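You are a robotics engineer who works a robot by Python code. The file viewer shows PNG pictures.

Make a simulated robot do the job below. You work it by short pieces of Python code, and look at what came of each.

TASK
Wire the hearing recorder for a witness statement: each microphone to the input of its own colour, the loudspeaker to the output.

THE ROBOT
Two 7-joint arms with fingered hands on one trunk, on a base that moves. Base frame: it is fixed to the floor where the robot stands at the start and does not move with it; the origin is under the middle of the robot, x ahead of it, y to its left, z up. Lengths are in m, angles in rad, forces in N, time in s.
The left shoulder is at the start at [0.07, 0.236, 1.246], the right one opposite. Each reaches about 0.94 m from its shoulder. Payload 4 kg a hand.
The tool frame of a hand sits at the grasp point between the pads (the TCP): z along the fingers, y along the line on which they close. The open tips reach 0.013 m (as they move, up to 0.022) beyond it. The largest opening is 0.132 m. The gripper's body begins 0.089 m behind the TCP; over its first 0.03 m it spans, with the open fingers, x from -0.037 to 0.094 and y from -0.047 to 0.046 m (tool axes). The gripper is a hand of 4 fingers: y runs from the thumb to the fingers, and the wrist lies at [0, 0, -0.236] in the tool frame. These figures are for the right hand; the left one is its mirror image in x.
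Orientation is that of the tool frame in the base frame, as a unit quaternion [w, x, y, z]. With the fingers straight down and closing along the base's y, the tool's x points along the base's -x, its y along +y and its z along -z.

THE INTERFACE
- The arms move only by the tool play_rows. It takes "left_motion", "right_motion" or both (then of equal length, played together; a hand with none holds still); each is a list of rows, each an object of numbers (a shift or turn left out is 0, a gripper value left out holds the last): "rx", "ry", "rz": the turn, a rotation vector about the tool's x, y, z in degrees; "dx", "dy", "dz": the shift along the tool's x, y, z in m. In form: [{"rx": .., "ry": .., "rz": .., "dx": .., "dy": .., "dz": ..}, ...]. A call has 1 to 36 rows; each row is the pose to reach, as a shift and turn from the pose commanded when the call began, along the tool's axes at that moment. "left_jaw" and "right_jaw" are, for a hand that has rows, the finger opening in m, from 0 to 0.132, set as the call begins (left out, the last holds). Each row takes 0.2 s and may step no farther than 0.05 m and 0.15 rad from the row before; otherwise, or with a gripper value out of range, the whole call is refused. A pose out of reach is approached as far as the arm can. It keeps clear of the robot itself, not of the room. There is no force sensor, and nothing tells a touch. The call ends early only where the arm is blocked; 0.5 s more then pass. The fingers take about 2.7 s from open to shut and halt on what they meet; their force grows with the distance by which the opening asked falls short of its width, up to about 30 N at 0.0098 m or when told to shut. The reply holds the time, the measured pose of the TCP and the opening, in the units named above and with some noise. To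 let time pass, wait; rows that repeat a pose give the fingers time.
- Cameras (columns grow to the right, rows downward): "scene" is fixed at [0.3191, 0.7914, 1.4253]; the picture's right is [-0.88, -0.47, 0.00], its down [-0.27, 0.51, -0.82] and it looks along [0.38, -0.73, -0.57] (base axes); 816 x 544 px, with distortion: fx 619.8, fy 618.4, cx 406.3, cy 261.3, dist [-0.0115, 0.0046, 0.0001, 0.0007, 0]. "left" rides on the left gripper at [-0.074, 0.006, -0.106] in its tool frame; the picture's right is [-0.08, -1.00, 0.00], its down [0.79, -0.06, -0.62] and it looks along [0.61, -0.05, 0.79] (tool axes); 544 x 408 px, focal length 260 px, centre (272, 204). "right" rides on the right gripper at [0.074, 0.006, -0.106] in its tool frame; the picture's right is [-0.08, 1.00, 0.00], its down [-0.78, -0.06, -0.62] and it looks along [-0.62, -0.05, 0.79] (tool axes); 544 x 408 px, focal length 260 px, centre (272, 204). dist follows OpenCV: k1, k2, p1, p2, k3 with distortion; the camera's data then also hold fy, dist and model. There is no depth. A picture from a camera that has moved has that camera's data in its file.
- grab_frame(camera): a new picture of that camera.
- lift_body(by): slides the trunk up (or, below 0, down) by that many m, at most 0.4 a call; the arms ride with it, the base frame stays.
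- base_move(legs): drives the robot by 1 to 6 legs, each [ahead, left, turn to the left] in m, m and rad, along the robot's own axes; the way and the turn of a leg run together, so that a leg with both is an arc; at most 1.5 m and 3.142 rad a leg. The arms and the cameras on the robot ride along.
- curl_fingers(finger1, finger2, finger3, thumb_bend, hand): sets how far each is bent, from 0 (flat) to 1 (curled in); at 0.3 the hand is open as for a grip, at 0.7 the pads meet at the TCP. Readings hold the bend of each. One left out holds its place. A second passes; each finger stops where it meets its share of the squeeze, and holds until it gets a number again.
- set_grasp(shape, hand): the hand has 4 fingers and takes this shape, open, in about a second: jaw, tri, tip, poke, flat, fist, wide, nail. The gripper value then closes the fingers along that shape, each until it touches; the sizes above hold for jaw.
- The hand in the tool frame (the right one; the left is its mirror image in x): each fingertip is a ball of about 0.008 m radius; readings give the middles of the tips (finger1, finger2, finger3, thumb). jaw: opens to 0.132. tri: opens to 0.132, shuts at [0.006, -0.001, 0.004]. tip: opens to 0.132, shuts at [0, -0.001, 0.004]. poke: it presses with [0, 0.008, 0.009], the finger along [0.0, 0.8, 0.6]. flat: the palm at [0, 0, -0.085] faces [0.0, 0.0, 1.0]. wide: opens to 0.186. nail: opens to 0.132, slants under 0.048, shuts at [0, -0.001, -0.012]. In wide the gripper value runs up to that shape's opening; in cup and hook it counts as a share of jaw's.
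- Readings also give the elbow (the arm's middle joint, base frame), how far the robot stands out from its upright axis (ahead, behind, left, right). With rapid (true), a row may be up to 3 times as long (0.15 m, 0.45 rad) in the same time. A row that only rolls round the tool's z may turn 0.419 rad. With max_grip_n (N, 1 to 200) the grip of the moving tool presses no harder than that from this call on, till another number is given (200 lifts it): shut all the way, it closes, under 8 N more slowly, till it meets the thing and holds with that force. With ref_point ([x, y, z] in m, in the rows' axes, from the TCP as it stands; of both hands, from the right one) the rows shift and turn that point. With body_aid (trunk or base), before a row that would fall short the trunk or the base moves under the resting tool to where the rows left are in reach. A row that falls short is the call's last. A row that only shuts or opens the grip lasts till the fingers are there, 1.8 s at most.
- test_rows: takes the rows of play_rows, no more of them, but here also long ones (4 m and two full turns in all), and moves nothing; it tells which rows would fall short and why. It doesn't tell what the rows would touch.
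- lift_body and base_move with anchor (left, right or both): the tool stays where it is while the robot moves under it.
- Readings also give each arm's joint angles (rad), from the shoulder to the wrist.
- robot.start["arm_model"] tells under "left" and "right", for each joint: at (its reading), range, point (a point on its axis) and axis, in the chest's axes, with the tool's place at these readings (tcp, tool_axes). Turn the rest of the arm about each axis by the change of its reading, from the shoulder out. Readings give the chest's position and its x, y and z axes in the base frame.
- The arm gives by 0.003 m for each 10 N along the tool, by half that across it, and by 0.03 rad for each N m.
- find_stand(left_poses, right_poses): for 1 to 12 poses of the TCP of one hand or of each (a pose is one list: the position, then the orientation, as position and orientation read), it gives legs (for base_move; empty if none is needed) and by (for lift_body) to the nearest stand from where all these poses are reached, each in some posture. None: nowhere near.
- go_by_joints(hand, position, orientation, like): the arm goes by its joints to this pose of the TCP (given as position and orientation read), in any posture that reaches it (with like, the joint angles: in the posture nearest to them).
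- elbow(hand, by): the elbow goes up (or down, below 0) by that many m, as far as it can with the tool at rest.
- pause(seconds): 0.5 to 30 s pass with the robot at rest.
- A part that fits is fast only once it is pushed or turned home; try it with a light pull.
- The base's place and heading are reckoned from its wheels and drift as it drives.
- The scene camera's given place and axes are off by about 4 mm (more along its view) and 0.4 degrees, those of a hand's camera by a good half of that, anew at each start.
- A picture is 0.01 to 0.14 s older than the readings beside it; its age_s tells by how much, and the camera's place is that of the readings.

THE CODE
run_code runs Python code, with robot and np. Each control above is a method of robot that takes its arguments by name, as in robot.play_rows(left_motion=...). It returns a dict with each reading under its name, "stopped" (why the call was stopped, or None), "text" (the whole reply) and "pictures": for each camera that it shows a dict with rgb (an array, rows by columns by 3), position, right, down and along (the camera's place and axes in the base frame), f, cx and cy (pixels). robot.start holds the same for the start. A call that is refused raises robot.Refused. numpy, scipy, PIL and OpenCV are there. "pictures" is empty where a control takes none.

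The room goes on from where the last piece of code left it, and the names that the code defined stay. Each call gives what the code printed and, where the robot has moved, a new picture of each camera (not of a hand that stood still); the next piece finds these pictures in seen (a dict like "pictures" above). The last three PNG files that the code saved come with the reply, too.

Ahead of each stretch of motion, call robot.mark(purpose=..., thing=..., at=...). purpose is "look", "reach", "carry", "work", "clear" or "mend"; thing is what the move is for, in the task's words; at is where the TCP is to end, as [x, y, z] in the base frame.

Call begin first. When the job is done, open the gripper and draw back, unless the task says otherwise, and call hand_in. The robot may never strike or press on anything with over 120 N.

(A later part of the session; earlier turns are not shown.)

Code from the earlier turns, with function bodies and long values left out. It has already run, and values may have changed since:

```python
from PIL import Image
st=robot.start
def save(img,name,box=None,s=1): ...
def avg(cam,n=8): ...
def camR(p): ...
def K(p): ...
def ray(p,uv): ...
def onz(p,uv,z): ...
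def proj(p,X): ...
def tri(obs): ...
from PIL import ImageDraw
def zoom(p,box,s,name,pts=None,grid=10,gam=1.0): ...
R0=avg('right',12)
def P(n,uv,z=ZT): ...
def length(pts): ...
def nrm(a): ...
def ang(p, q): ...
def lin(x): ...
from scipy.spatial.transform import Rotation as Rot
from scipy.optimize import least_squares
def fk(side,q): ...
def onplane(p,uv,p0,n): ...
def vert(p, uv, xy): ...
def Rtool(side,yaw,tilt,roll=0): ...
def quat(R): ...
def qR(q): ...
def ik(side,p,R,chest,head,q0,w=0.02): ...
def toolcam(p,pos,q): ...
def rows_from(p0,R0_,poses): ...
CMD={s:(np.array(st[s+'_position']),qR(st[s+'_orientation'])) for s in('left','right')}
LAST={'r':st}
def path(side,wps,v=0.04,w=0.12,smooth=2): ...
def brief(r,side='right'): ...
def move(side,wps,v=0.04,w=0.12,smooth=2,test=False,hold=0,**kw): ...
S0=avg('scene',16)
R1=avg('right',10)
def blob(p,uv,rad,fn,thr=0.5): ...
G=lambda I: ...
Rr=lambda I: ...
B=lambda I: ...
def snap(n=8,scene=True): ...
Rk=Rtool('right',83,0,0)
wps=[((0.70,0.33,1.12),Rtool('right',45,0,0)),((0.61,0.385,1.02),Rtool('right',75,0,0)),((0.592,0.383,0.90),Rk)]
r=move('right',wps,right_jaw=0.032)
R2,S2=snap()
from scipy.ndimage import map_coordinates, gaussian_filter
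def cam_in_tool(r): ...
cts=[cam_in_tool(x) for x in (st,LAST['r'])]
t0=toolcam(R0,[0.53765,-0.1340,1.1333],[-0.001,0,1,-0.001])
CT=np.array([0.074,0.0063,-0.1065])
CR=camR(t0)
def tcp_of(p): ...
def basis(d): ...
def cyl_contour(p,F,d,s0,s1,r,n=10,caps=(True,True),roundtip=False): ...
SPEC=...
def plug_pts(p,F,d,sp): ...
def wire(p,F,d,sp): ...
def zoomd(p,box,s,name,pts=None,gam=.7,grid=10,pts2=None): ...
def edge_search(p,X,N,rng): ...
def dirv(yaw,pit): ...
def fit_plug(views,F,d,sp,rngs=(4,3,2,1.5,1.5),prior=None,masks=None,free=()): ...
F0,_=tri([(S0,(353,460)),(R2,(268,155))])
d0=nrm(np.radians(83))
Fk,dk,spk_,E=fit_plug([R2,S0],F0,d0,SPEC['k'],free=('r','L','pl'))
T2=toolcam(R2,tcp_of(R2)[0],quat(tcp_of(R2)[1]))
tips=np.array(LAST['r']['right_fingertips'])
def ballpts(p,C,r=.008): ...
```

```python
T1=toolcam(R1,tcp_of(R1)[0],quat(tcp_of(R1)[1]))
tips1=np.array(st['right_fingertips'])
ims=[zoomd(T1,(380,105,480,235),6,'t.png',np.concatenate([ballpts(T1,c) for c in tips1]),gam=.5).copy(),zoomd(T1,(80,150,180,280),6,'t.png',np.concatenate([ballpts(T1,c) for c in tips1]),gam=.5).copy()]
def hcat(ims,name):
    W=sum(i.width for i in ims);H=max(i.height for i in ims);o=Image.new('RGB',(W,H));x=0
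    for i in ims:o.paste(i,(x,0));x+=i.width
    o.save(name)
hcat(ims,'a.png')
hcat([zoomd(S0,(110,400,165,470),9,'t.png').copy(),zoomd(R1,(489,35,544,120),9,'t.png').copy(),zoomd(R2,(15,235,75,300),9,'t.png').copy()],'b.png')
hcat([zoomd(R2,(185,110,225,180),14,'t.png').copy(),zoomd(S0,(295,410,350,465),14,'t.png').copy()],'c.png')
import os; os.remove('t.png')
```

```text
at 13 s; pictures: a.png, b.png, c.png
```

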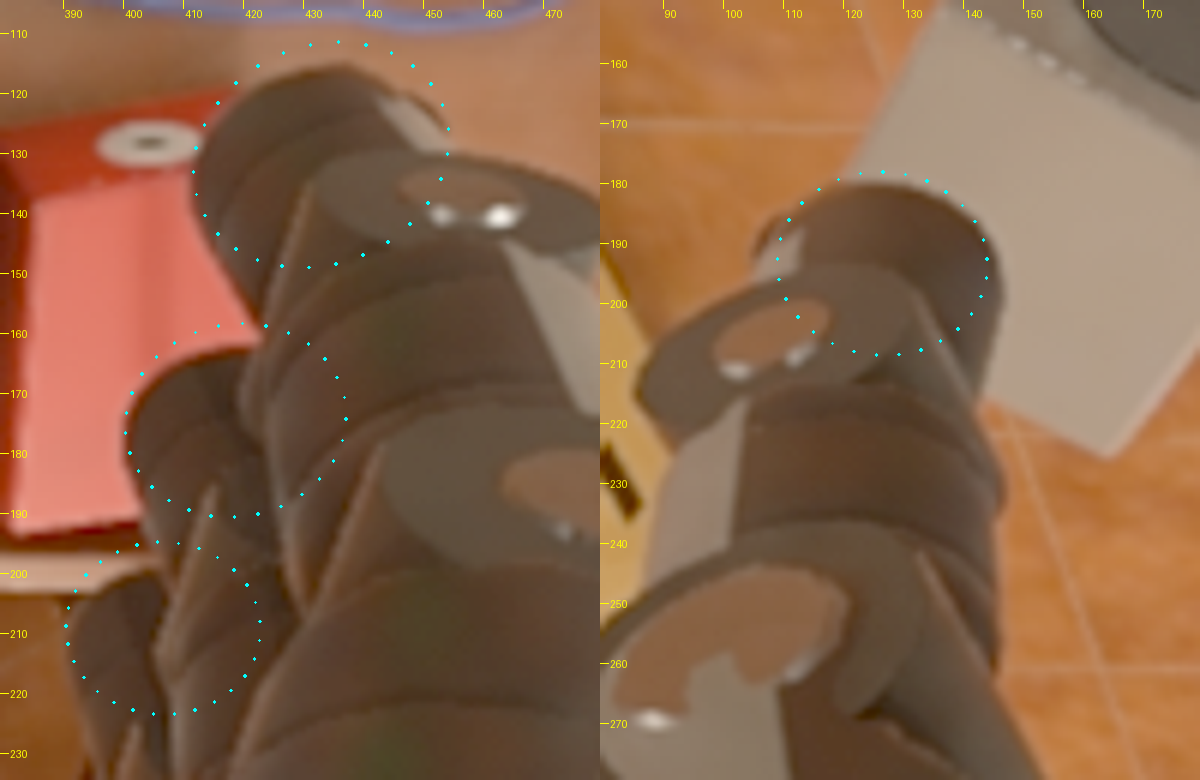

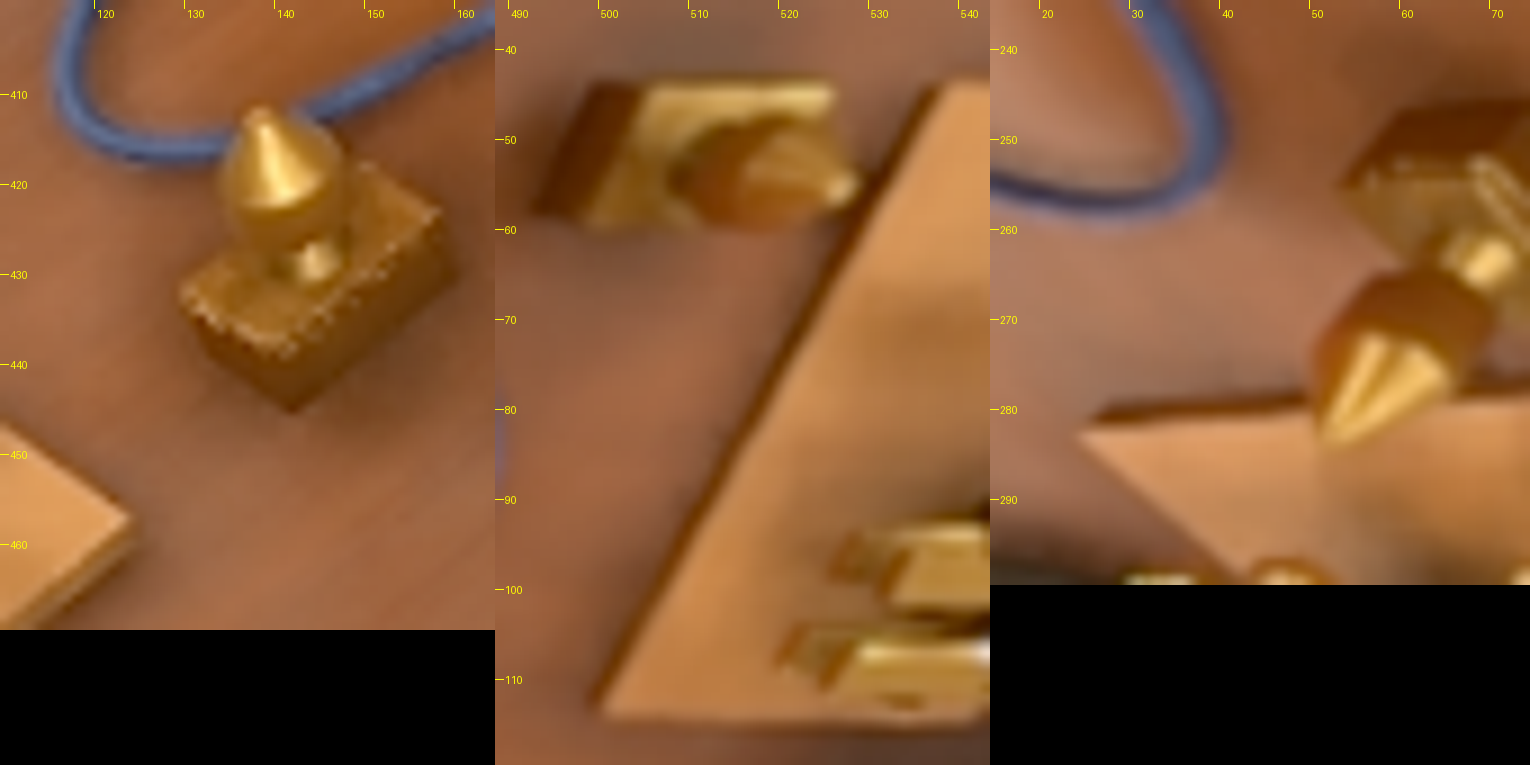

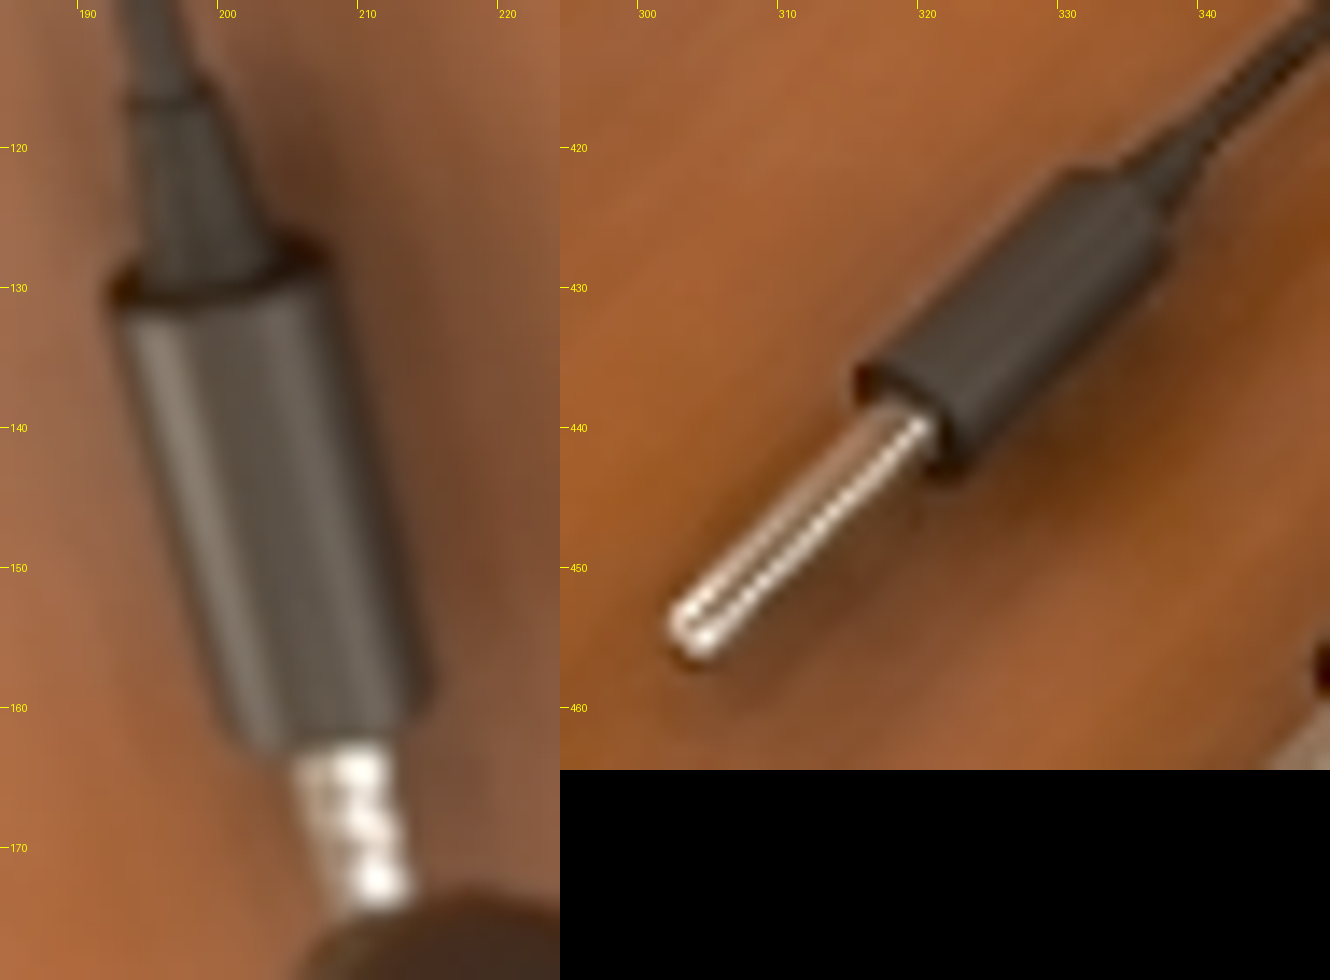

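```python
def mkcam(p,pos,R):
    o={k:v for k,v in p.items()}; o['position']=pos; o['right'],o['down'],o['along']=R.T; return o
CAL=dict(s=np.zeros(6),h=np.zeros(6))
def cor(p,cal=None):
    cal=cal or CAL; x=cal['s'] if 'dist' in p else cal['h']; R=camR(p)
    return mkcam(p,p['position']+R@x[:3],R@Rot.from_rotvec(x[3:]).as_matrix())
def pj(p,X):
    Xc=(np.array(X)-p['position'])@np.array([p['right'],p['down'],p['along']]).T; x,y=Xc[0]/Xc[2],Xc[1]/Xc[2]
    if 'dist' in p:
        k1,k2,p1,p2,k3=p['dist']; r2=x*x+y*y; g=1+k1*r2+k2*r2*r2
        x,y=x*g+2*p1*x*y+p2*(r2+2*x*x),y*g+p1*(r2+2*y*y)+2*p2*x*y
    return np.array([p['f']*x+p['cx'],p.get('fy',p['f'])*y+p['cy']])
V=dict(S0=S0,R1=R1,R2=R2)
O={ 'rg':dict(S0=(232.1,294.8),R1=(339.1,113.3)),'rs':dict(S0=(259.8,273.7),R1=(298.2,114.5)),'rr':dict(S0=(285.15,254.3),R1=(257.5,115.6)),
 'spk':dict(S0=(314.0,220.5),R1=(189.8,132.7)),'mr':dict(S0=(164.95,329.0),R1=(404.6,128.4)),
 'd1':dict(S0=(230.97,226.54),R1=(277.75,176.45)),'d2':dict(S0=(200.9,246.05),R1=(319.78,175.42)),
 'b1j':dict(S0=(272,293.3),R1=(302.2,91.9)),'b2j':dict(S0=(294.7,305.8),R1=(308.3,55)),'w1j':dict(S0=(270.7,310.9),R1=(326.8,72.6)),'w2j':dict(S0=(295.7,323),R1=(332.8,31.8)),
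 'k2t':dict(S0=(337.8,475.1),R2=(271.0,182.6)),'k2f':dict(S0=(352.7,460.2),R2=(268.8,155.3)),'k2r':dict(S0=(366.3,444.5),R2=(265.5,123.2)),
 'k1f':dict(S0=(319.6,439.6),R2=(208,159.6)),'k1r':dict(S0=(333.6,425.2),R2=(200,129.2)),
 'tray':dict(S0=(124.6,457.1),R1=(499.5,114.3),R2=(23.3,282.8)),'seal':dict(S0=(138.4,412.3),R1=(527,55.2),R2=(52.3,282.7))}
TIPO=[(T2,(0.023,0.0243,0.0053),(320.7,141.3)),(T2,(0,0.0243,0.0053),(318.2,184.2)),(T2,(-.023,0.0243,0.0053),(316.3,217.8)),(T2,(0,-.0262,.004),(220.3,191)),
      (T1,(0.023,0.0739,0.0046),(433,134.5)),(T1,(0,0.0739,0.0046),(418.7,178)),(T1,(-.023,0.0739,0.0046),(407,212.7)),(T1,(0,-.0756,.0037),(126.5,196.5))]
PT={}
def bundle(verbose=True):
    names=list(O); X0=np.array([PT[n] if n in PT else tri([(cor(V[v]),uv) for v,uv in O[n].items()])[0] for n in names])
    hv=[v for v in V if v!='S0']
    def un(x): return dict(s=x[:6],h=x[6:12]),x[12:12+6*len(hv)].reshape(-1,6),dict(zip(names,x[12+6*len(hv):].reshape(-1,3)))
    def f(x,show=False):
        cal,dv,P_=un(x); C={v:cor(V[v],cal) for v in V}
        for v,e in zip(hv,dv): C[v]=mkcam(C[v],C[v]['position']+e[:3],Rot.from_rotvec(e[3:]).as_matrix()@camR(C[v]))
        o=[cal['s'][:3]/.006,cal['s'][3:]/.007,cal['h'][:3]/.002,cal['h'][3:]/.004,dv[:,:3].ravel()/.0004,dv[:,3:].ravel()/.001]
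        for n in names:
            e={v:pj(C[v],P_[n])-uv for v,uv in O[n].items()}
            if show: print(n,P_[n],{v:q.round(1).tolist() for v,q in e.items()})
            o+= [q/(.3 if v=='S0' else .4) for v,q in e.items()]
        for p,X,uv in TIPO:
            e=pj(cor(p,cal),X)-uv; o.append(e/1.2)
            if show: print(e.round(1),end=' ')
        for grp,sg in GROUPS:
            z=np.array([P_[n][2] for n in grp]); o.append((z-z.mean())/sg)
        for a,b,L,sg in DISTS: o.append([(np.linalg.norm(P_[a]-P_[b])-L)/sg])
        return np.concatenate(o)
    x0=np.r_[CAL['s'],CAL['h'],np.zeros(6*len(hv)),X0.ravel()]
    s=least_squares(f,x0,loss='soft_l1',f_scale=1.5,x_scale=1e-3,max_nfev=25)
    cal,dv,P_=un(s.x); CAL.update(cal); PT.update(P_)
    if verbose: f(s.x,True)
    sd=np.sqrt(np.diag(np.linalg.inv(s.jac.T@s.jac)))
    print('\ncal mm/mrad',CAL['s']*1e3,CAL['h']*1e3,'sd',sd[:12]*1e3,'cost',s.cost); print('views',dict(zip(hv,(dv*1e3).round(1).tolist())))
GROUPS=[(['rg','rs','rr'],.0002),(['d1','d2'],.0002),(['b1j','b2j','k2f','k2r','k1f','k1r'],.0005),(['w1j','w2j'],.0005)]
DISTS=[]
bundle()
```

```text
rg [0.9123 0.2491 0.8321] {'S0': [0.1, 0.1], 'R1': [0.1, 0.3]}
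rs [0.9095 0.1855 0.832 ] {'S0': [0.1, -0.0], 'R1': [0.1, 0.1]}
rr [0.9067 0.1218 0.832 ] {'S0': [0.1, -0.0], 'R1': [0.1, 0.1]}
spk [0.9269 0.0079 0.8313] {'S0': [-0.0, -0.0], 'R1': [-0.0, -0.0]}
mr [0.9438 0.3566 0.8336] {'S0': [0.2, 0.1], 'R1': [0.2, 0.4]}
d1 [0.992  0.1479 0.8776] {'S0': [0.0, -0.1], 'R1': [0.1, -0.0]}
d2 [0.995  0.2159 0.8776] {'S0': [0.0, 0.1], 'R1': [-0.0, 0.1]}
b1j [0.8828 0.1937 0.807 ] {'S0': [0.0, 0.1], 'R1': [-0.0, 0.1]}
b2j [0.832  0.2026 0.8068] {'S0': [-0.1, -0.1], 'R1': [-0.0, -0.2]}
w1j [0.8572 0.2305 0.8073] {'S0': [-0.1, 0.0], 'R1': [-0.2, -0.2]}
w2j [0.806  0.2359 0.8071] {'S0': [-0.2, -0.1], 'R1': [-0.1, -0.2]}
k2t [0.6025 0.4341 0.8082] {'S0': [0.0, 0.0], 'R2': [-0.0, 0.0]}
k2f [0.5989 0.4077 0.8068] {'S0': [-0.1, -0.1], 'R2': [0.1, 0.0]}
k2r [0.596  0.3803 0.8066] {'S0': [0.3, -0.1], 'R2': [-0.1, 0.3]}
k1f [0.6505 0.401  0.8072] {'S0': [-0.2, 0.0], 'R2': [0.1, -0.2]}
k1r [0.6475 0.3743 0.8071] {'S0': [-0.1, 0.1], 'R2': [0.0, -0.1]}
tray [0.8978 0.4901 0.8243] {'S0': [-9.7, -48.8], 'R1': [0.1, -23.2], 'R2': [0.2, -7.8]}
seal [0.8482 0.4909 0.8423] {'S0': [0.7, 0.8], 'R1': [-0.1, 0.5], 'R2': [-0.2, 1.2]}
[-0.4  0.1] [ 0.3 -0.8] [ 0.7 -0.4] [-0.2  0.2] [-0.5 -0.5] [-0.2 -0.2] [0.1 0.2] [-0.1  1.1] 
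cal mm/mrad [-2.237   0.8758  8.0899 -3.7716 -0.5497  7.8052] [-0.683  -1.5863  0.3755  0.2501  4.3345  0.0267] sd [3.1886 3.3328 3.6811 3.5533 3.5699 4.413  0.5806 0.4864 0.5285 3.2187 3.5807 2.1058] cost 416.10853684438456
views {'R1': [0.1, 0.0, 0.1, 0.0, -0.2, 0.2], 'R2': [-0.1, -0.0, -0.1, -0.1, 0.4, -0.2]}
at 13 s; pictures: none, as the robot has not moved
```

```python
del O['tray']; PT.pop('tray')
bundle(False)
for n in('k2t','k2f','k2r','rg','rs','rr','spk','mr'): print(n,PT[n])
for k in 'kb': SPEC[k].update(r=.007,L=.028)
def rebase(p): CMD['right']=tcp_of(p)
def grip_pose(F,yaw,back,z,tilt=0):
    R=Rtool('right',yaw,tilt,0); c=F-nrm(np.radians(yaw))*back
    p=c-R@np.array([0,-.0005,.0048]); p[2]=z; return p,R
dk=PT['k2t']-PT['k2r']; yk=np.degrees(np.arctan2(dk[1],dk[0])); print(yk)
rebase(R2); g=grip_pose(PT['k2f'],yk,.017,.8165); print(g[0])
r=move('right',[(g[0]+[0,0,.03],g[1]),g],v=0.025)
R3,S3=snap(); print(tcp_of(R3))
Fk,dk,_,E=fit_plug([cor(R3)],PT['k2f'],nrm(np.radians(yk)),SPEC['k'],rngs=(2.5,2,1.5),prior=lambda F,d:np.array([(F[2]-.807)/.003,d[2]/.03]))
zoomd(cor(R3),(200,110,360,260),7,'a.png',wire(cor(R3),Fk,dk,SPEC['k']),pts2=E[0][0][E[0][2]>0])
t,R=tcp_of(R3); print('in tool',R.T@(Fk-t),R.T@dk)
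```

```text
cal mm/mrad [-6.4273  4.2914  9.751   1.3861  3.1762  2.2863] [-0.3466 -1.6737  0.285  -0.5155  2.1794 -0.8065] sd [3.1108 2.9706 3.4756 3.115  3.5823 4.0619 0.4935 0.4733 0.5283 3.0868 2.9681 1.9761] cost 8.01806546919814
views {'R1': [0.1, 0.1, 0.1, 0.2, -0.2, -0.0], 'R2': [-0.1, -0.1, -0.1, -0.1, 0.1, 0.0]}
k2t [0.6026 0.4336 0.809 ]
k2f [0.599  0.4072 0.8077]
k2r [0.5961 0.3798 0.8075]
rg [0.9122 0.2486 0.8322]
rs [0.9096 0.1849 0.8322]
rr [0.907  0.121  0.8322]
spk [0.9266 0.0079 0.8329]
mr [0.9437 0.3559 0.8327]
83.14199214461914
[0.5965 0.3904 0.8165]
t 14.9 stopped None pos [0.5953, 0.3879, 0.8182] err [-0.0012 -0.0025  0.0017] rot [0.18 0.31 0.29] w 0.0319 bend [0.6, 0.6, 0.6, 0.6]
  tips [[0.0229, 0.0247, 0.0058], [0.0001, 0.0242, 0.005], [-0.0228, 0.0239, 0.0055], [-0.0002, -0.0266, 0.0038]] q [1.723, -0.274, -2.046, 1.888, -1.03, -0.016, 0.674] elbow [0.7021, 0.1658, 1.2749] chest [0.3045, 0.2803, 1.2417]
(array([0.5945, 0.3895, 0.8166]), array([[-0.1149, -0.9934, -0.0044],
       [-0.9934,  0.1149,  0.0036],
       [-0.003 ,  0.0047, -1.    ]]))
F [0.5998 0.4121 0.8019] yaw 84.8 pitch -0.27 rms 0.36 {}
in tool [-0.0231 -0.0027  0.0148] [-0.9997  0.0243  0.0078]
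at 15 s; pictures: scene, right, a.png
```

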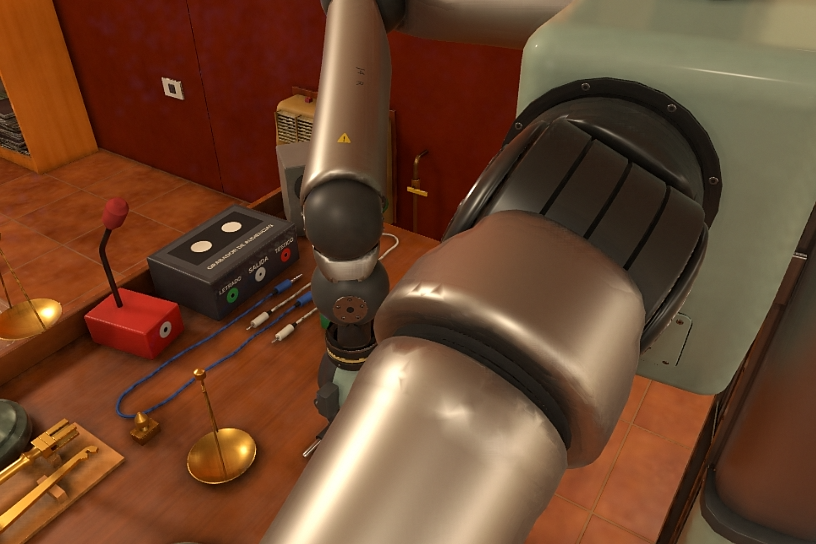

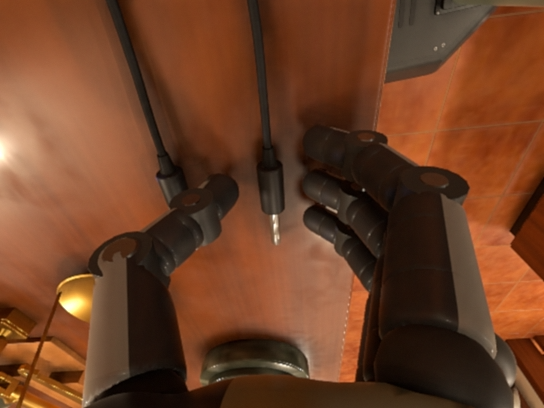

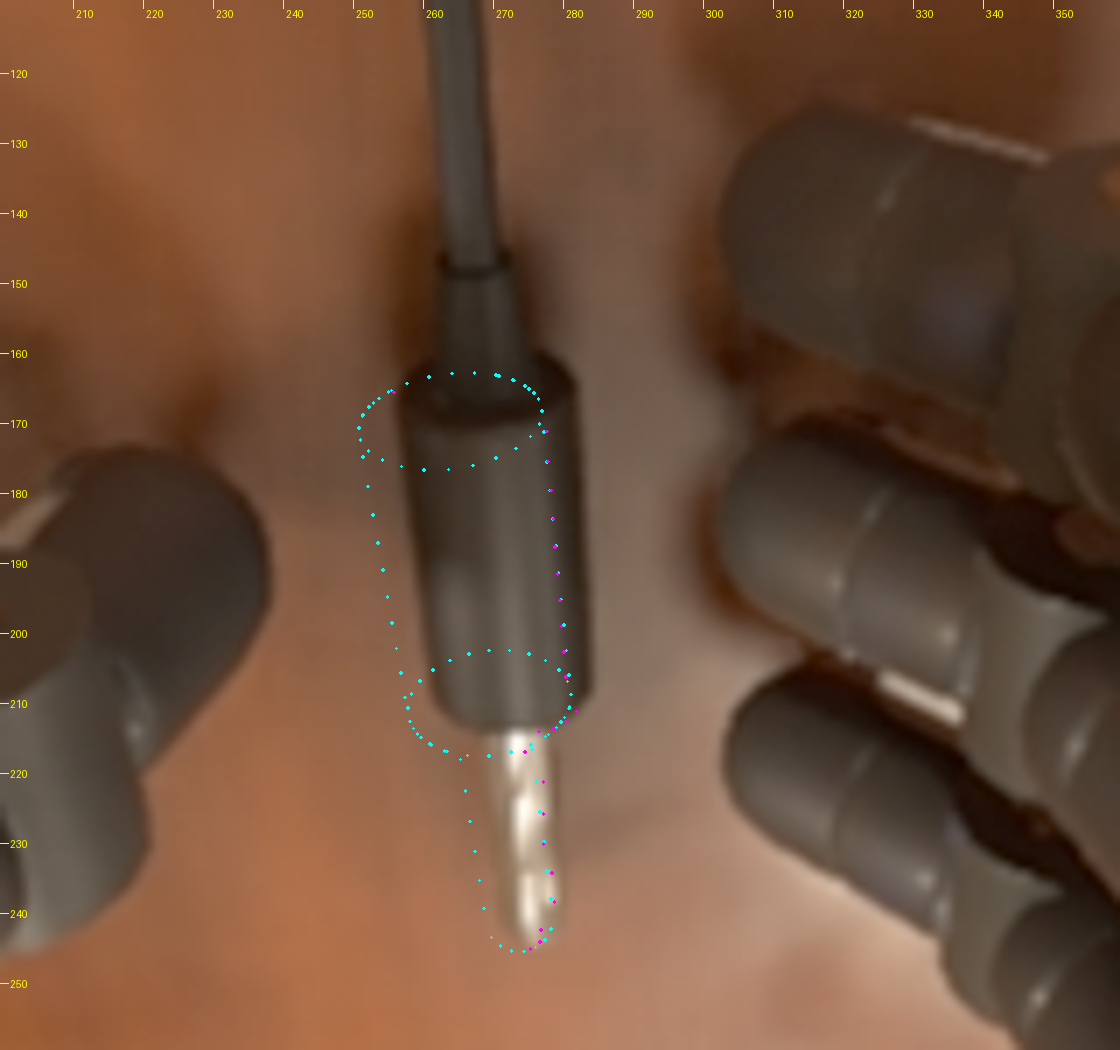

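```python
import time
fr=[robot.grab_frame(camera='right') for i in range(12)]
for f in fr: 
    t,R=tcp_of(f['pictures']['right']); print(f['taken'],t,np.degrees(Rot.from_matrix(R@g[1].T).as_rotvec()).round(2))
print(fr[0]['text'])
R3=avg('right',12)
for n in('k2t','k2f','k2r','k1r'): print(n,proj(cor(R3),PT[n]))
zoomd(cor(R3),(140,130,320,260),7,'a.png',wire(cor(R3),PT['k2f'],nrm(np.radians(yk)),SPEC['k']))
```

```text
[0.5945 0.3895 0.8166] [0.2  0.25 0.26]
 [0.5945 0.3895 0.8166] [0.2  0.25 0.26]
 [0.5945 0.3895 0.8166] [0.2  0.25 0.26]
 [0.5945 0.3895 0.8166] [0.2  0.25 0.26]
 [0.5945 0.3895 0.8166] [0.2  0.25 0.26]
 [0.5945 0.3895 0.8166] [0.2  0.25 0.26]
 [0.5945 0.3895 0.8166] [0.2  0.25 0.26]
 [0.5945 0.3895 0.8166] [0.2  0.25 0.26]
 [0.5945 0.3895 0.8166] [0.2  0.25 0.26]
 [0.5945 0.3895 0.8166] [0.2  0.25 0.26]
 [0.5945 0.3895 0.8166] [0.2  0.25 0.26]
 [0.5945 0.3895 0.8166] [0.2  0.25 0.26]
taken
k2t [271.6147 243.4502]
k2f [268.9706 209.414 ]
k2r [263.892  167.2763]
k1r [163.0899 174.8292]
at 15 s; pictures: a.png
```

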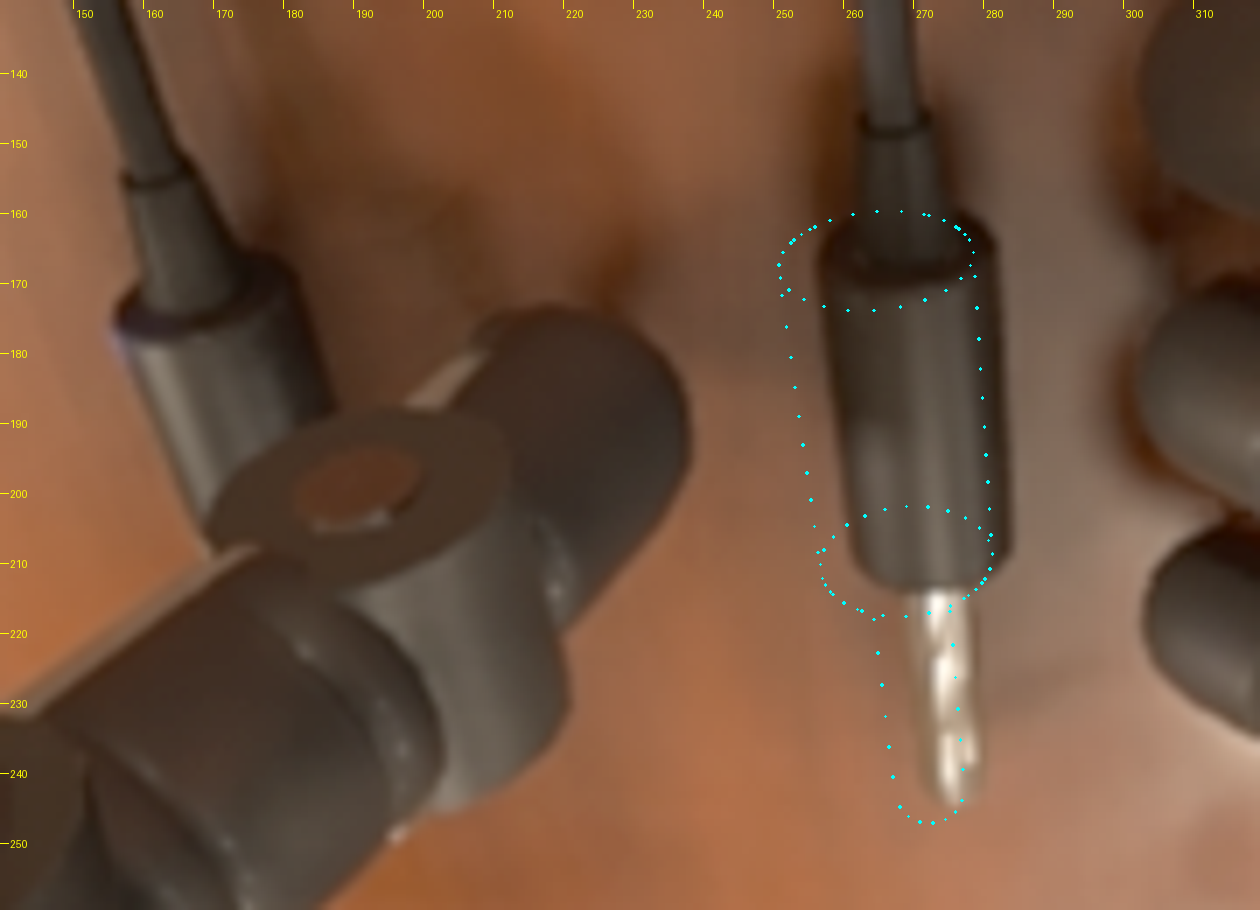

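```python
def handcam(p):
    # corrected camera in a "plug" frame riding on the tool: x forward (tool -x), y left (tool y), z up (tool -z)
    M=np.diag([-1.,1,-1]); return cor(mkcam(p,M@CT,M@CR))
MH=np.diag([-1.,1,-1])
H3=handcam(R3)
F0=onz(H3,(272.5,206.3),-.0096); print(F0,onz(H3,(269.3,164.5),-.0096),onz(H3,(275.7,241.3),-.0096))
sp=dict(SPEC['k'],r=.0065)
Fh,dh,s2,E=fit_plug([H3],F0,np.array([1.,0,0]),sp,rngs=(2,1.5,1.5),prior=lambda F,d:np.array([(F[2]+.0096)/.0005,d[2]/.005]),free=('r','L','pl','pr'))
zoomd(H3,(230,130,310,260),9,'a.png',wire(H3,Fh,dh,s2),pts2=E[0][0][E[0][2]>0])
```

```text
[ 0.0165 -0.0004 -0.0096] [-0.0104  0.     -0.0096] [ 0.045  -0.0004 -0.0096]
F [ 0.0169 -0.0003 -0.0096] yaw -0.15 pitch -0.0 rms 0.15 {'r': np.float64(0.0067), 'L': np.float64(0.02685), 'pl': np.float64(0.02829), 'pr': np.float64(0.00199)}
at 15 s; pictures: a.png
```

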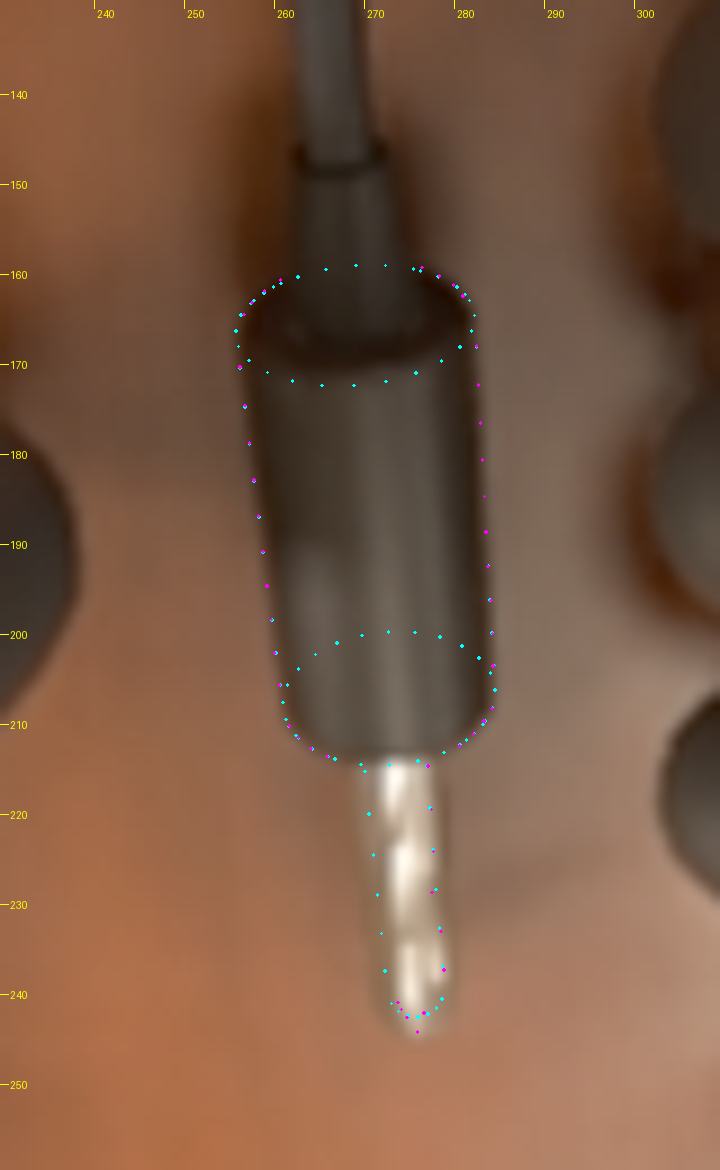

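```python
for k in 'kb': SPEC[k].update(r=.0067,L=.027,pl=.030)
p,R=CMD['right']
r=move('right',[(p+[0,0,-.0035],R)],v=0.01)
R4=avg('right',4)
r=robot.curl_fingers(finger2=0.7,thumb_bend=0.7,hand='right'); LAST['r']=r; brief(r); print(r['text'][:400])
R5=avg('right',6); print(tcp_of(R4)[0],tcp_of(R5)[0])
hcat([zoomd(handcam(x),(210,120,350,260),6,'a.png',wire(H3,Fh,dh,SPEC['k'])).copy() for x in(R4,R5)],'a.png')
```

```text
t 15.6 stopped None pos [0.5944, 0.3887, 0.8144] err [-0.0021 -0.0017  0.0014] rot [0.18 0.31 0.29] w 0.0319 bend [0.6, 0.6, 0.6, 0.6]
  tips [[0.0229, 0.0247, 0.0058], [0.0001, 0.0242, 0.005], [-0.0228, 0.0239, 0.0055], [-0.0002, -0.0266, 0.0038]] q [1.663, -0.269, -2.046, 1.861, -1.061, -0.052, 0.646] elbow [0.702, 0.163, 1.2682] chest [0.3046, 0.2798, 1.2526]
t 16.7 stopped None pos [0.5924, 0.3898, 0.8172] err [-0.0041 -0.0006  0.0042] rot [0.28 0.55 0.37] w 0.0286 bend [0.6, 0.66, 0.6, 0.7]
  tips [[0.0229, 0.0247, 0.0058], [0.0001, 0.0132, 0.0073], [-0.0228, 0.0239, 0.0055], [-0.0003, -0.0129, 0.0057]] q [1.665, -0.265, -2.04, 1.864, -1.061, -0.045, 0.644] elbow [0.6971, 0.161, 1.2698] chest [0.3049, 0.2808, 1.2505]
time: 16.7
left_position: [0.4007, 0.7008, 0.5521]
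left_orientation: [0.0, -0.005, 1.0, 0.0]
left_width: 0.1317
left_shape: jaw
left_bend: [0.3, 0.3, 0.3, 0.3]
left_fingertips: [[-0.0236, 0.0738, 0.0039], [-0.0003, 0.0746, 0.004], [0.0236, 0.0742, 0.0052], [-0.0005, -0.0757, 0.0033]]
left_joint angles: [0.398, 1.257, -1.965, 1.759, -0.023, -0.478, -3.009]
left_elbow: [0.4128, 0.8383, 1.1218]
right
[0.5949 0.3907 0.8128] [0.594  0.3903 0.8164]
at 17 s; pictures: scene, right, a.png
```

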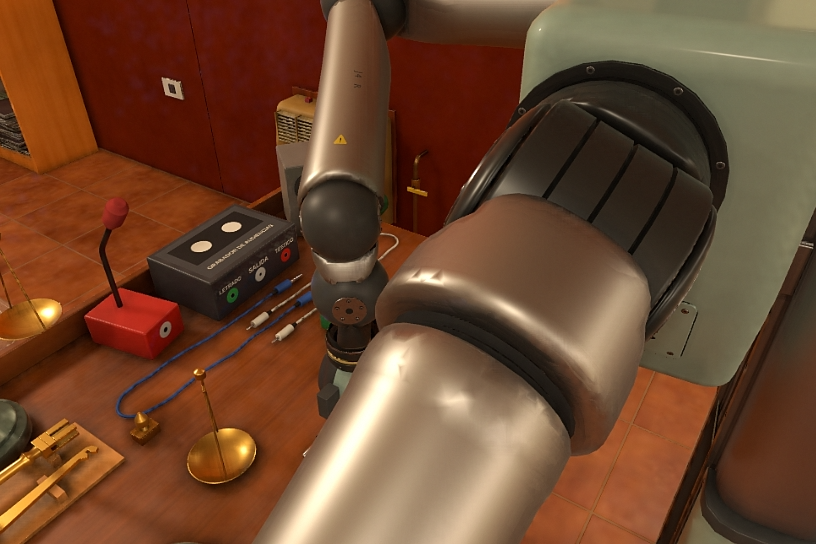

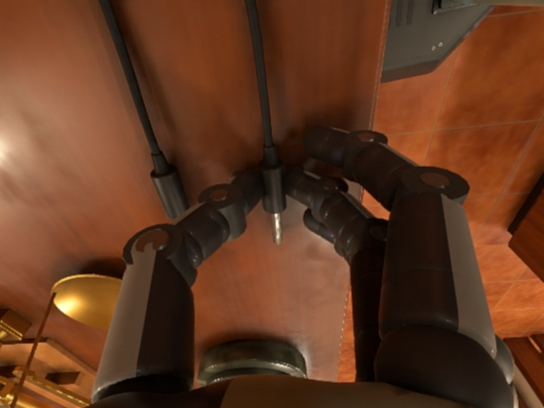

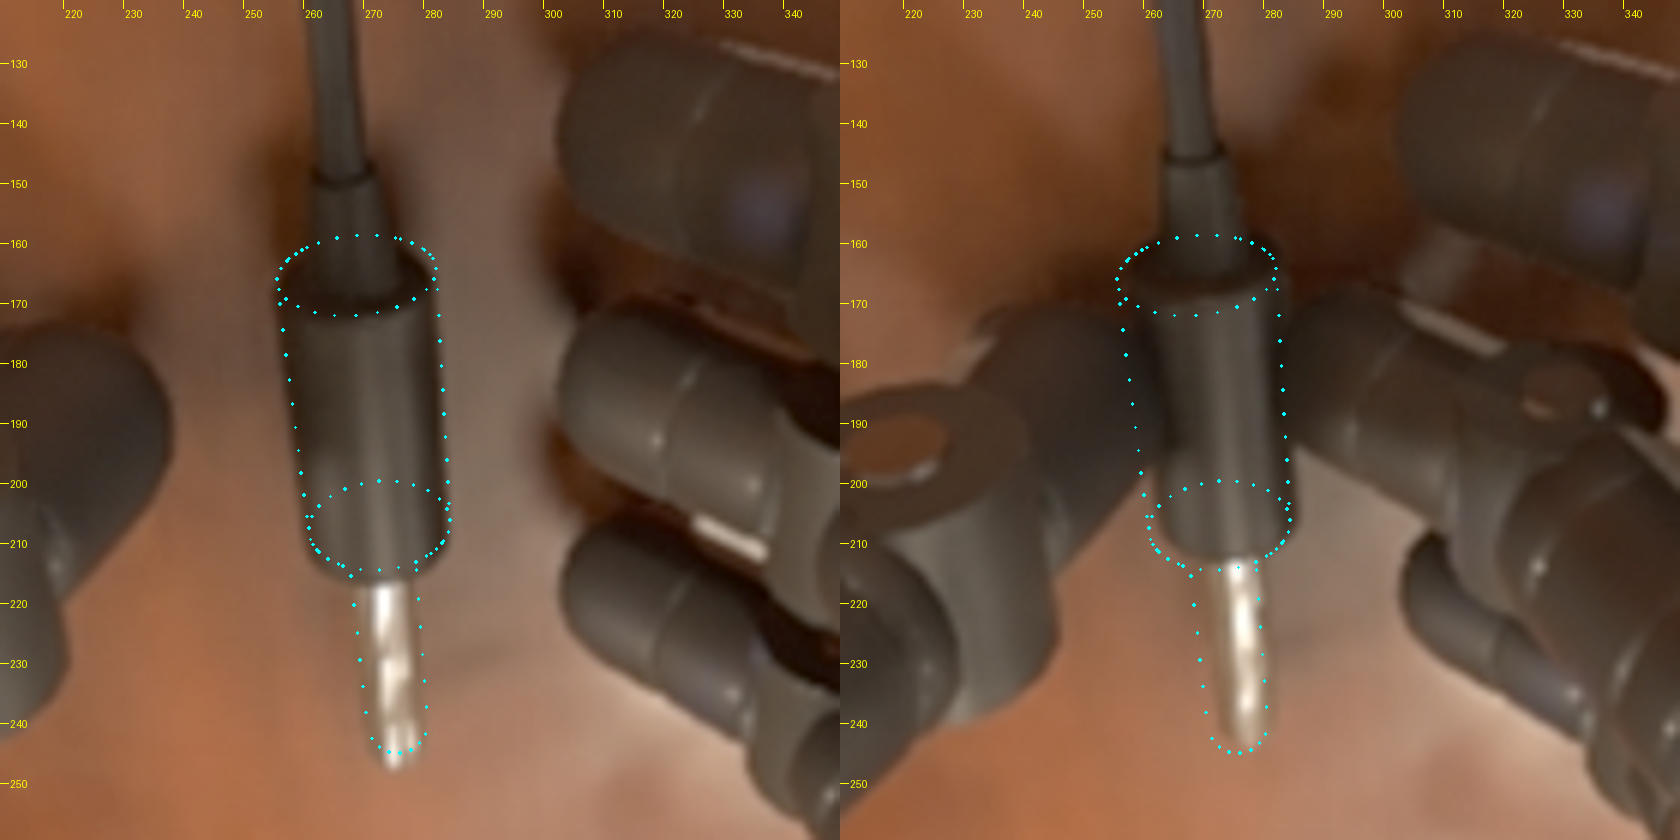

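```python
MG=onz(cor(S0),(393,326),0.8325); print(MG)
robot.mark(purpose='carry',thing='black plug to the green microphone',at=[float(MG[0])-.017,float(MG[1]),0.838])
p,R=CMD['right']
r=move('right',[(p+[0,0,.012],R),(p+[0,-.008,.05],R)],v=0.012)
R6=avg('right',4)
r=robot.curl_fingers(finger3=0.0,hand='right'); LAST['r']=r; brief(r)
R7=avg('right',6); print(tcp_of(R6)[0],tcp_of(R7)[0])
hcat([zoomd(handcam(x),(210,120,350,260),6,'a.png',wire(H3,Fh,dh,SPEC['k'])).copy() for x in(R6,R7)],'a.png')
```

```text
[0.6585 0.1985 0.8325]
t 18.4 stopped None pos [0.5949, 0.3824, 0.8635] err [-0.0016  0.      0.0005] rot [0.26 0.23 0.29] w 0.0284 bend [0.6, 0.67, 0.6, 0.7]
  tips [[0.0229, 0.0247, 0.0058], [0.0011, 0.0113, 0.0089], [-0.0228, 0.0239, 0.0055], [-0.0003, -0.0129, 0.0057]] q [1.703, -0.197, -1.904, 1.95, -1.182, -0.01, 0.674] elbow [0.7094, 0.1416, 1.2829] chest [0.305, 0.2805, 1.2508]
t 19.6 stopped None pos [0.5948, 0.3828, 0.8639] err [-0.0017  0.0004  0.0009] rot [0.26 0.23 0.29] w 0.0293 bend [0.6, 0.67, 0.24, 0.7]
  tips [[0.0229, 0.0247, 0.0058], [-0.0004, 0.0089, 0.0095], [-0.0228, 0.0814, -0.0012], [-0.0003, -0.0133, 0.0061]] q [1.703, -0.197, -1.904, 1.95, -1.182, -0.009, 0.674] elbow [0.705, 0.1407, 1.2869] chest [0.305, 0.2805, 1.2508]
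[0.5955 0.384  0.8632] [0.5955 0.3844 0.8636]
at 20 s; pictures: scene, right, a.png
```

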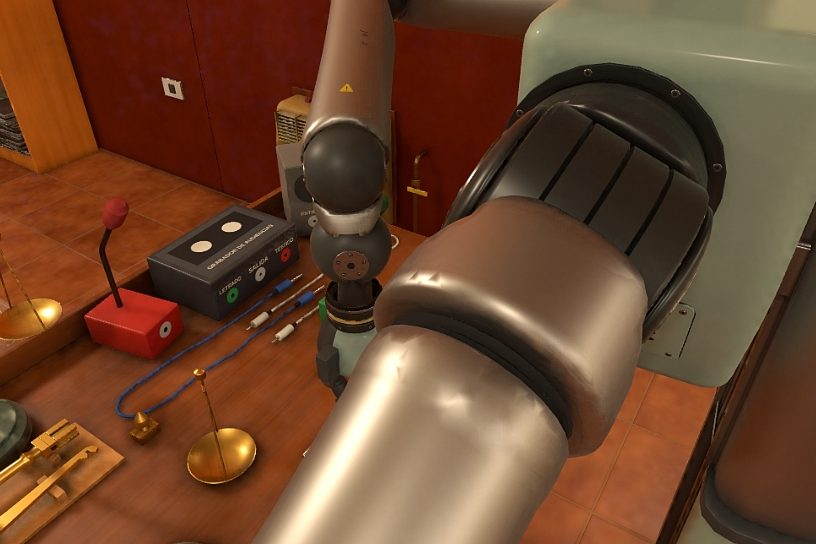

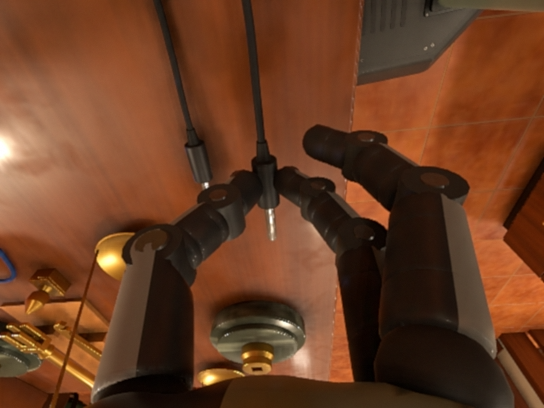

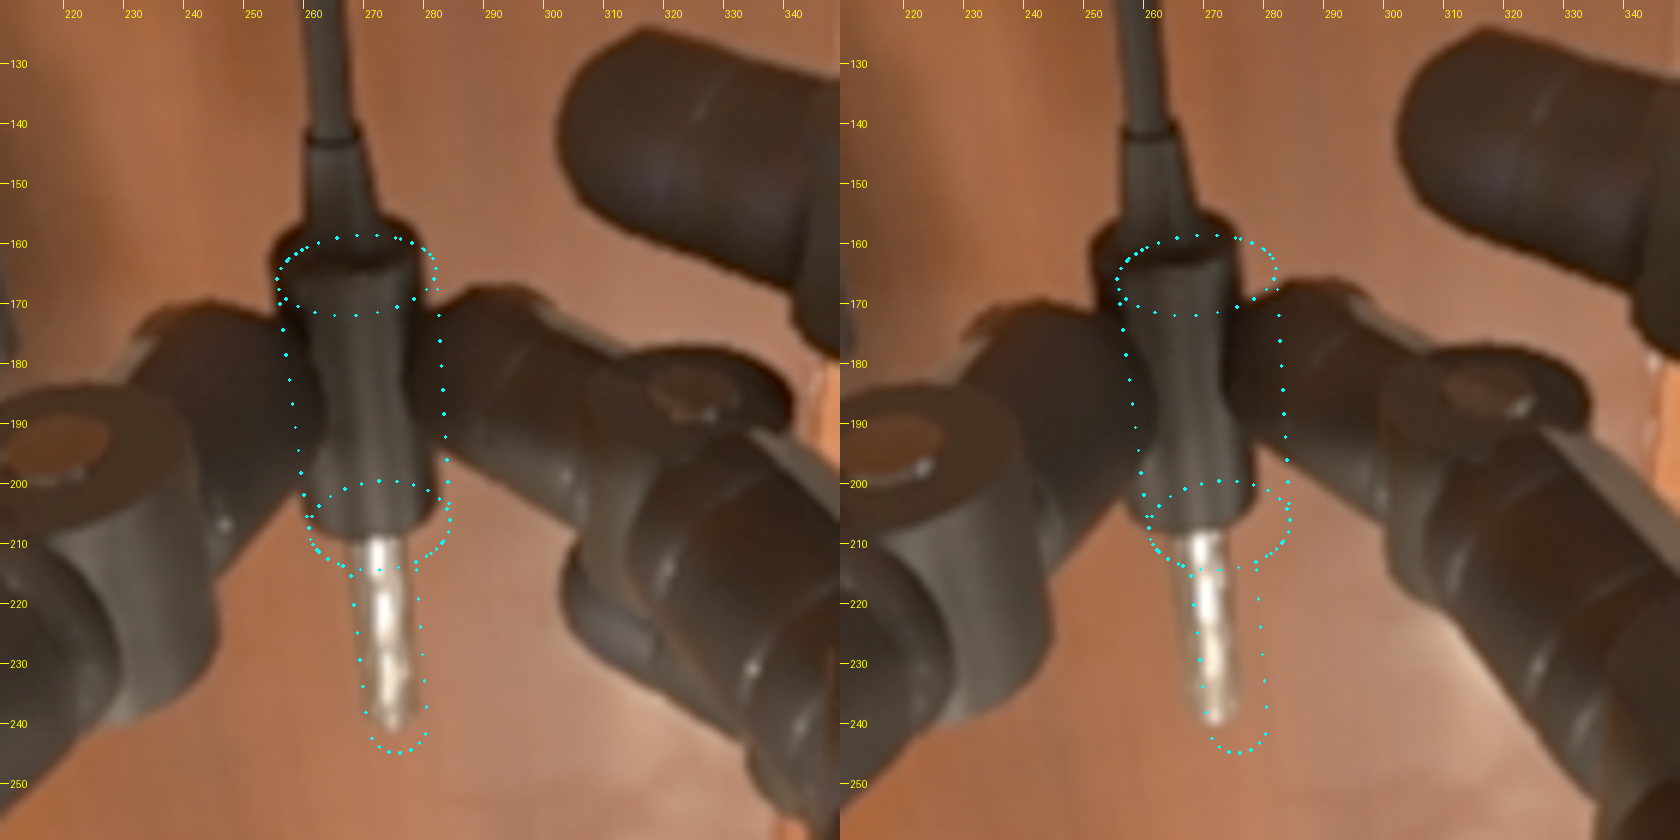

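```python
def plug_pts(p,F,d,sp):
    X1,N1=cyl_contour(p,F,d,-sp['L'],0,sp['r']); X2,N2=cyl_contour(p,F,d,.004,sp['pl'],sp['pr'],n=6,caps=(False,True),roundtip=True)
    W2=np.zeros(len(X2)); W2[-4]=1.
    return np.r_[X1,X2],np.r_[N1,N2],np.r_[np.ones(len(X1)),W2]
R8=avg('right',8); print(robot.grab_frame(camera='right')['pictures']['right']['age_s'])
sp=dict(SPEC['k'],pl=.0295)
Fq,dq,_,E=fit_plug([H3],Fh,dh,sp,rngs=(1.5,1.5))
ims=[]
for x,uv in((R4,(272.3,209)),(R6,(271,201.5)),(R7,(268,200.5)),(R8,(268,200.5))):
    H=handcam(x); F0=onz(H,uv,-.012)
    msk=(lambda e:~((e[:,1]>169)&(e[:,1]<197))) if x is not R4 else None
    F,d,_,E=fit_plug([H],F0,np.array([1.,0,0]),sp,rngs=(2.5,2,1.5,1.5),masks=[msk])
    print('   grip pt',F-d*.017,'tip',F+d*.03)
    ims.append(zoomd(H,(240,130,300,260),7,'a.png',wire(H,F,d,sp),pts2=E[0][0][E[0][2]>0]).copy())
hcat(ims,'a.png')
zoom(R8,(100,100,544,408),3,'b.png',gam=.55,grid=20)
```

```text
0.047
F [ 0.017  -0.0003 -0.0097] yaw -0.3 pitch -0.2 rms 0.07 {}
F [ 0.016  -0.0004 -0.0064] yaw -0.28 pitch -0.69 rms 0.1 {}
   grip pt [-0.001  -0.0004 -0.0062] tip [ 0.046  -0.0006 -0.0068]
F [ 0.0165 -0.0011 -0.0128] yaw 0.04 pitch 1.21 rms 0.08 {}
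   grip pt [-0.0005 -0.0011 -0.0132] tip [ 0.0464 -0.0011 -0.0122]
F [ 0.0165 -0.0029 -0.0141] yaw 0.33 pitch 1.71 rms 0.09 {}
   grip pt [-0.0005 -0.003  -0.0146] tip [ 0.0465 -0.0028 -0.0132]
F [ 0.0165 -0.003  -0.014 ] yaw 0.28 pitch 1.7 rms 0.09 {}
   grip pt [-0.0005 -0.003  -0.0145] tip [ 0.0465 -0.0028 -0.0131]
at 20 s; pictures: a.png, b.png
```

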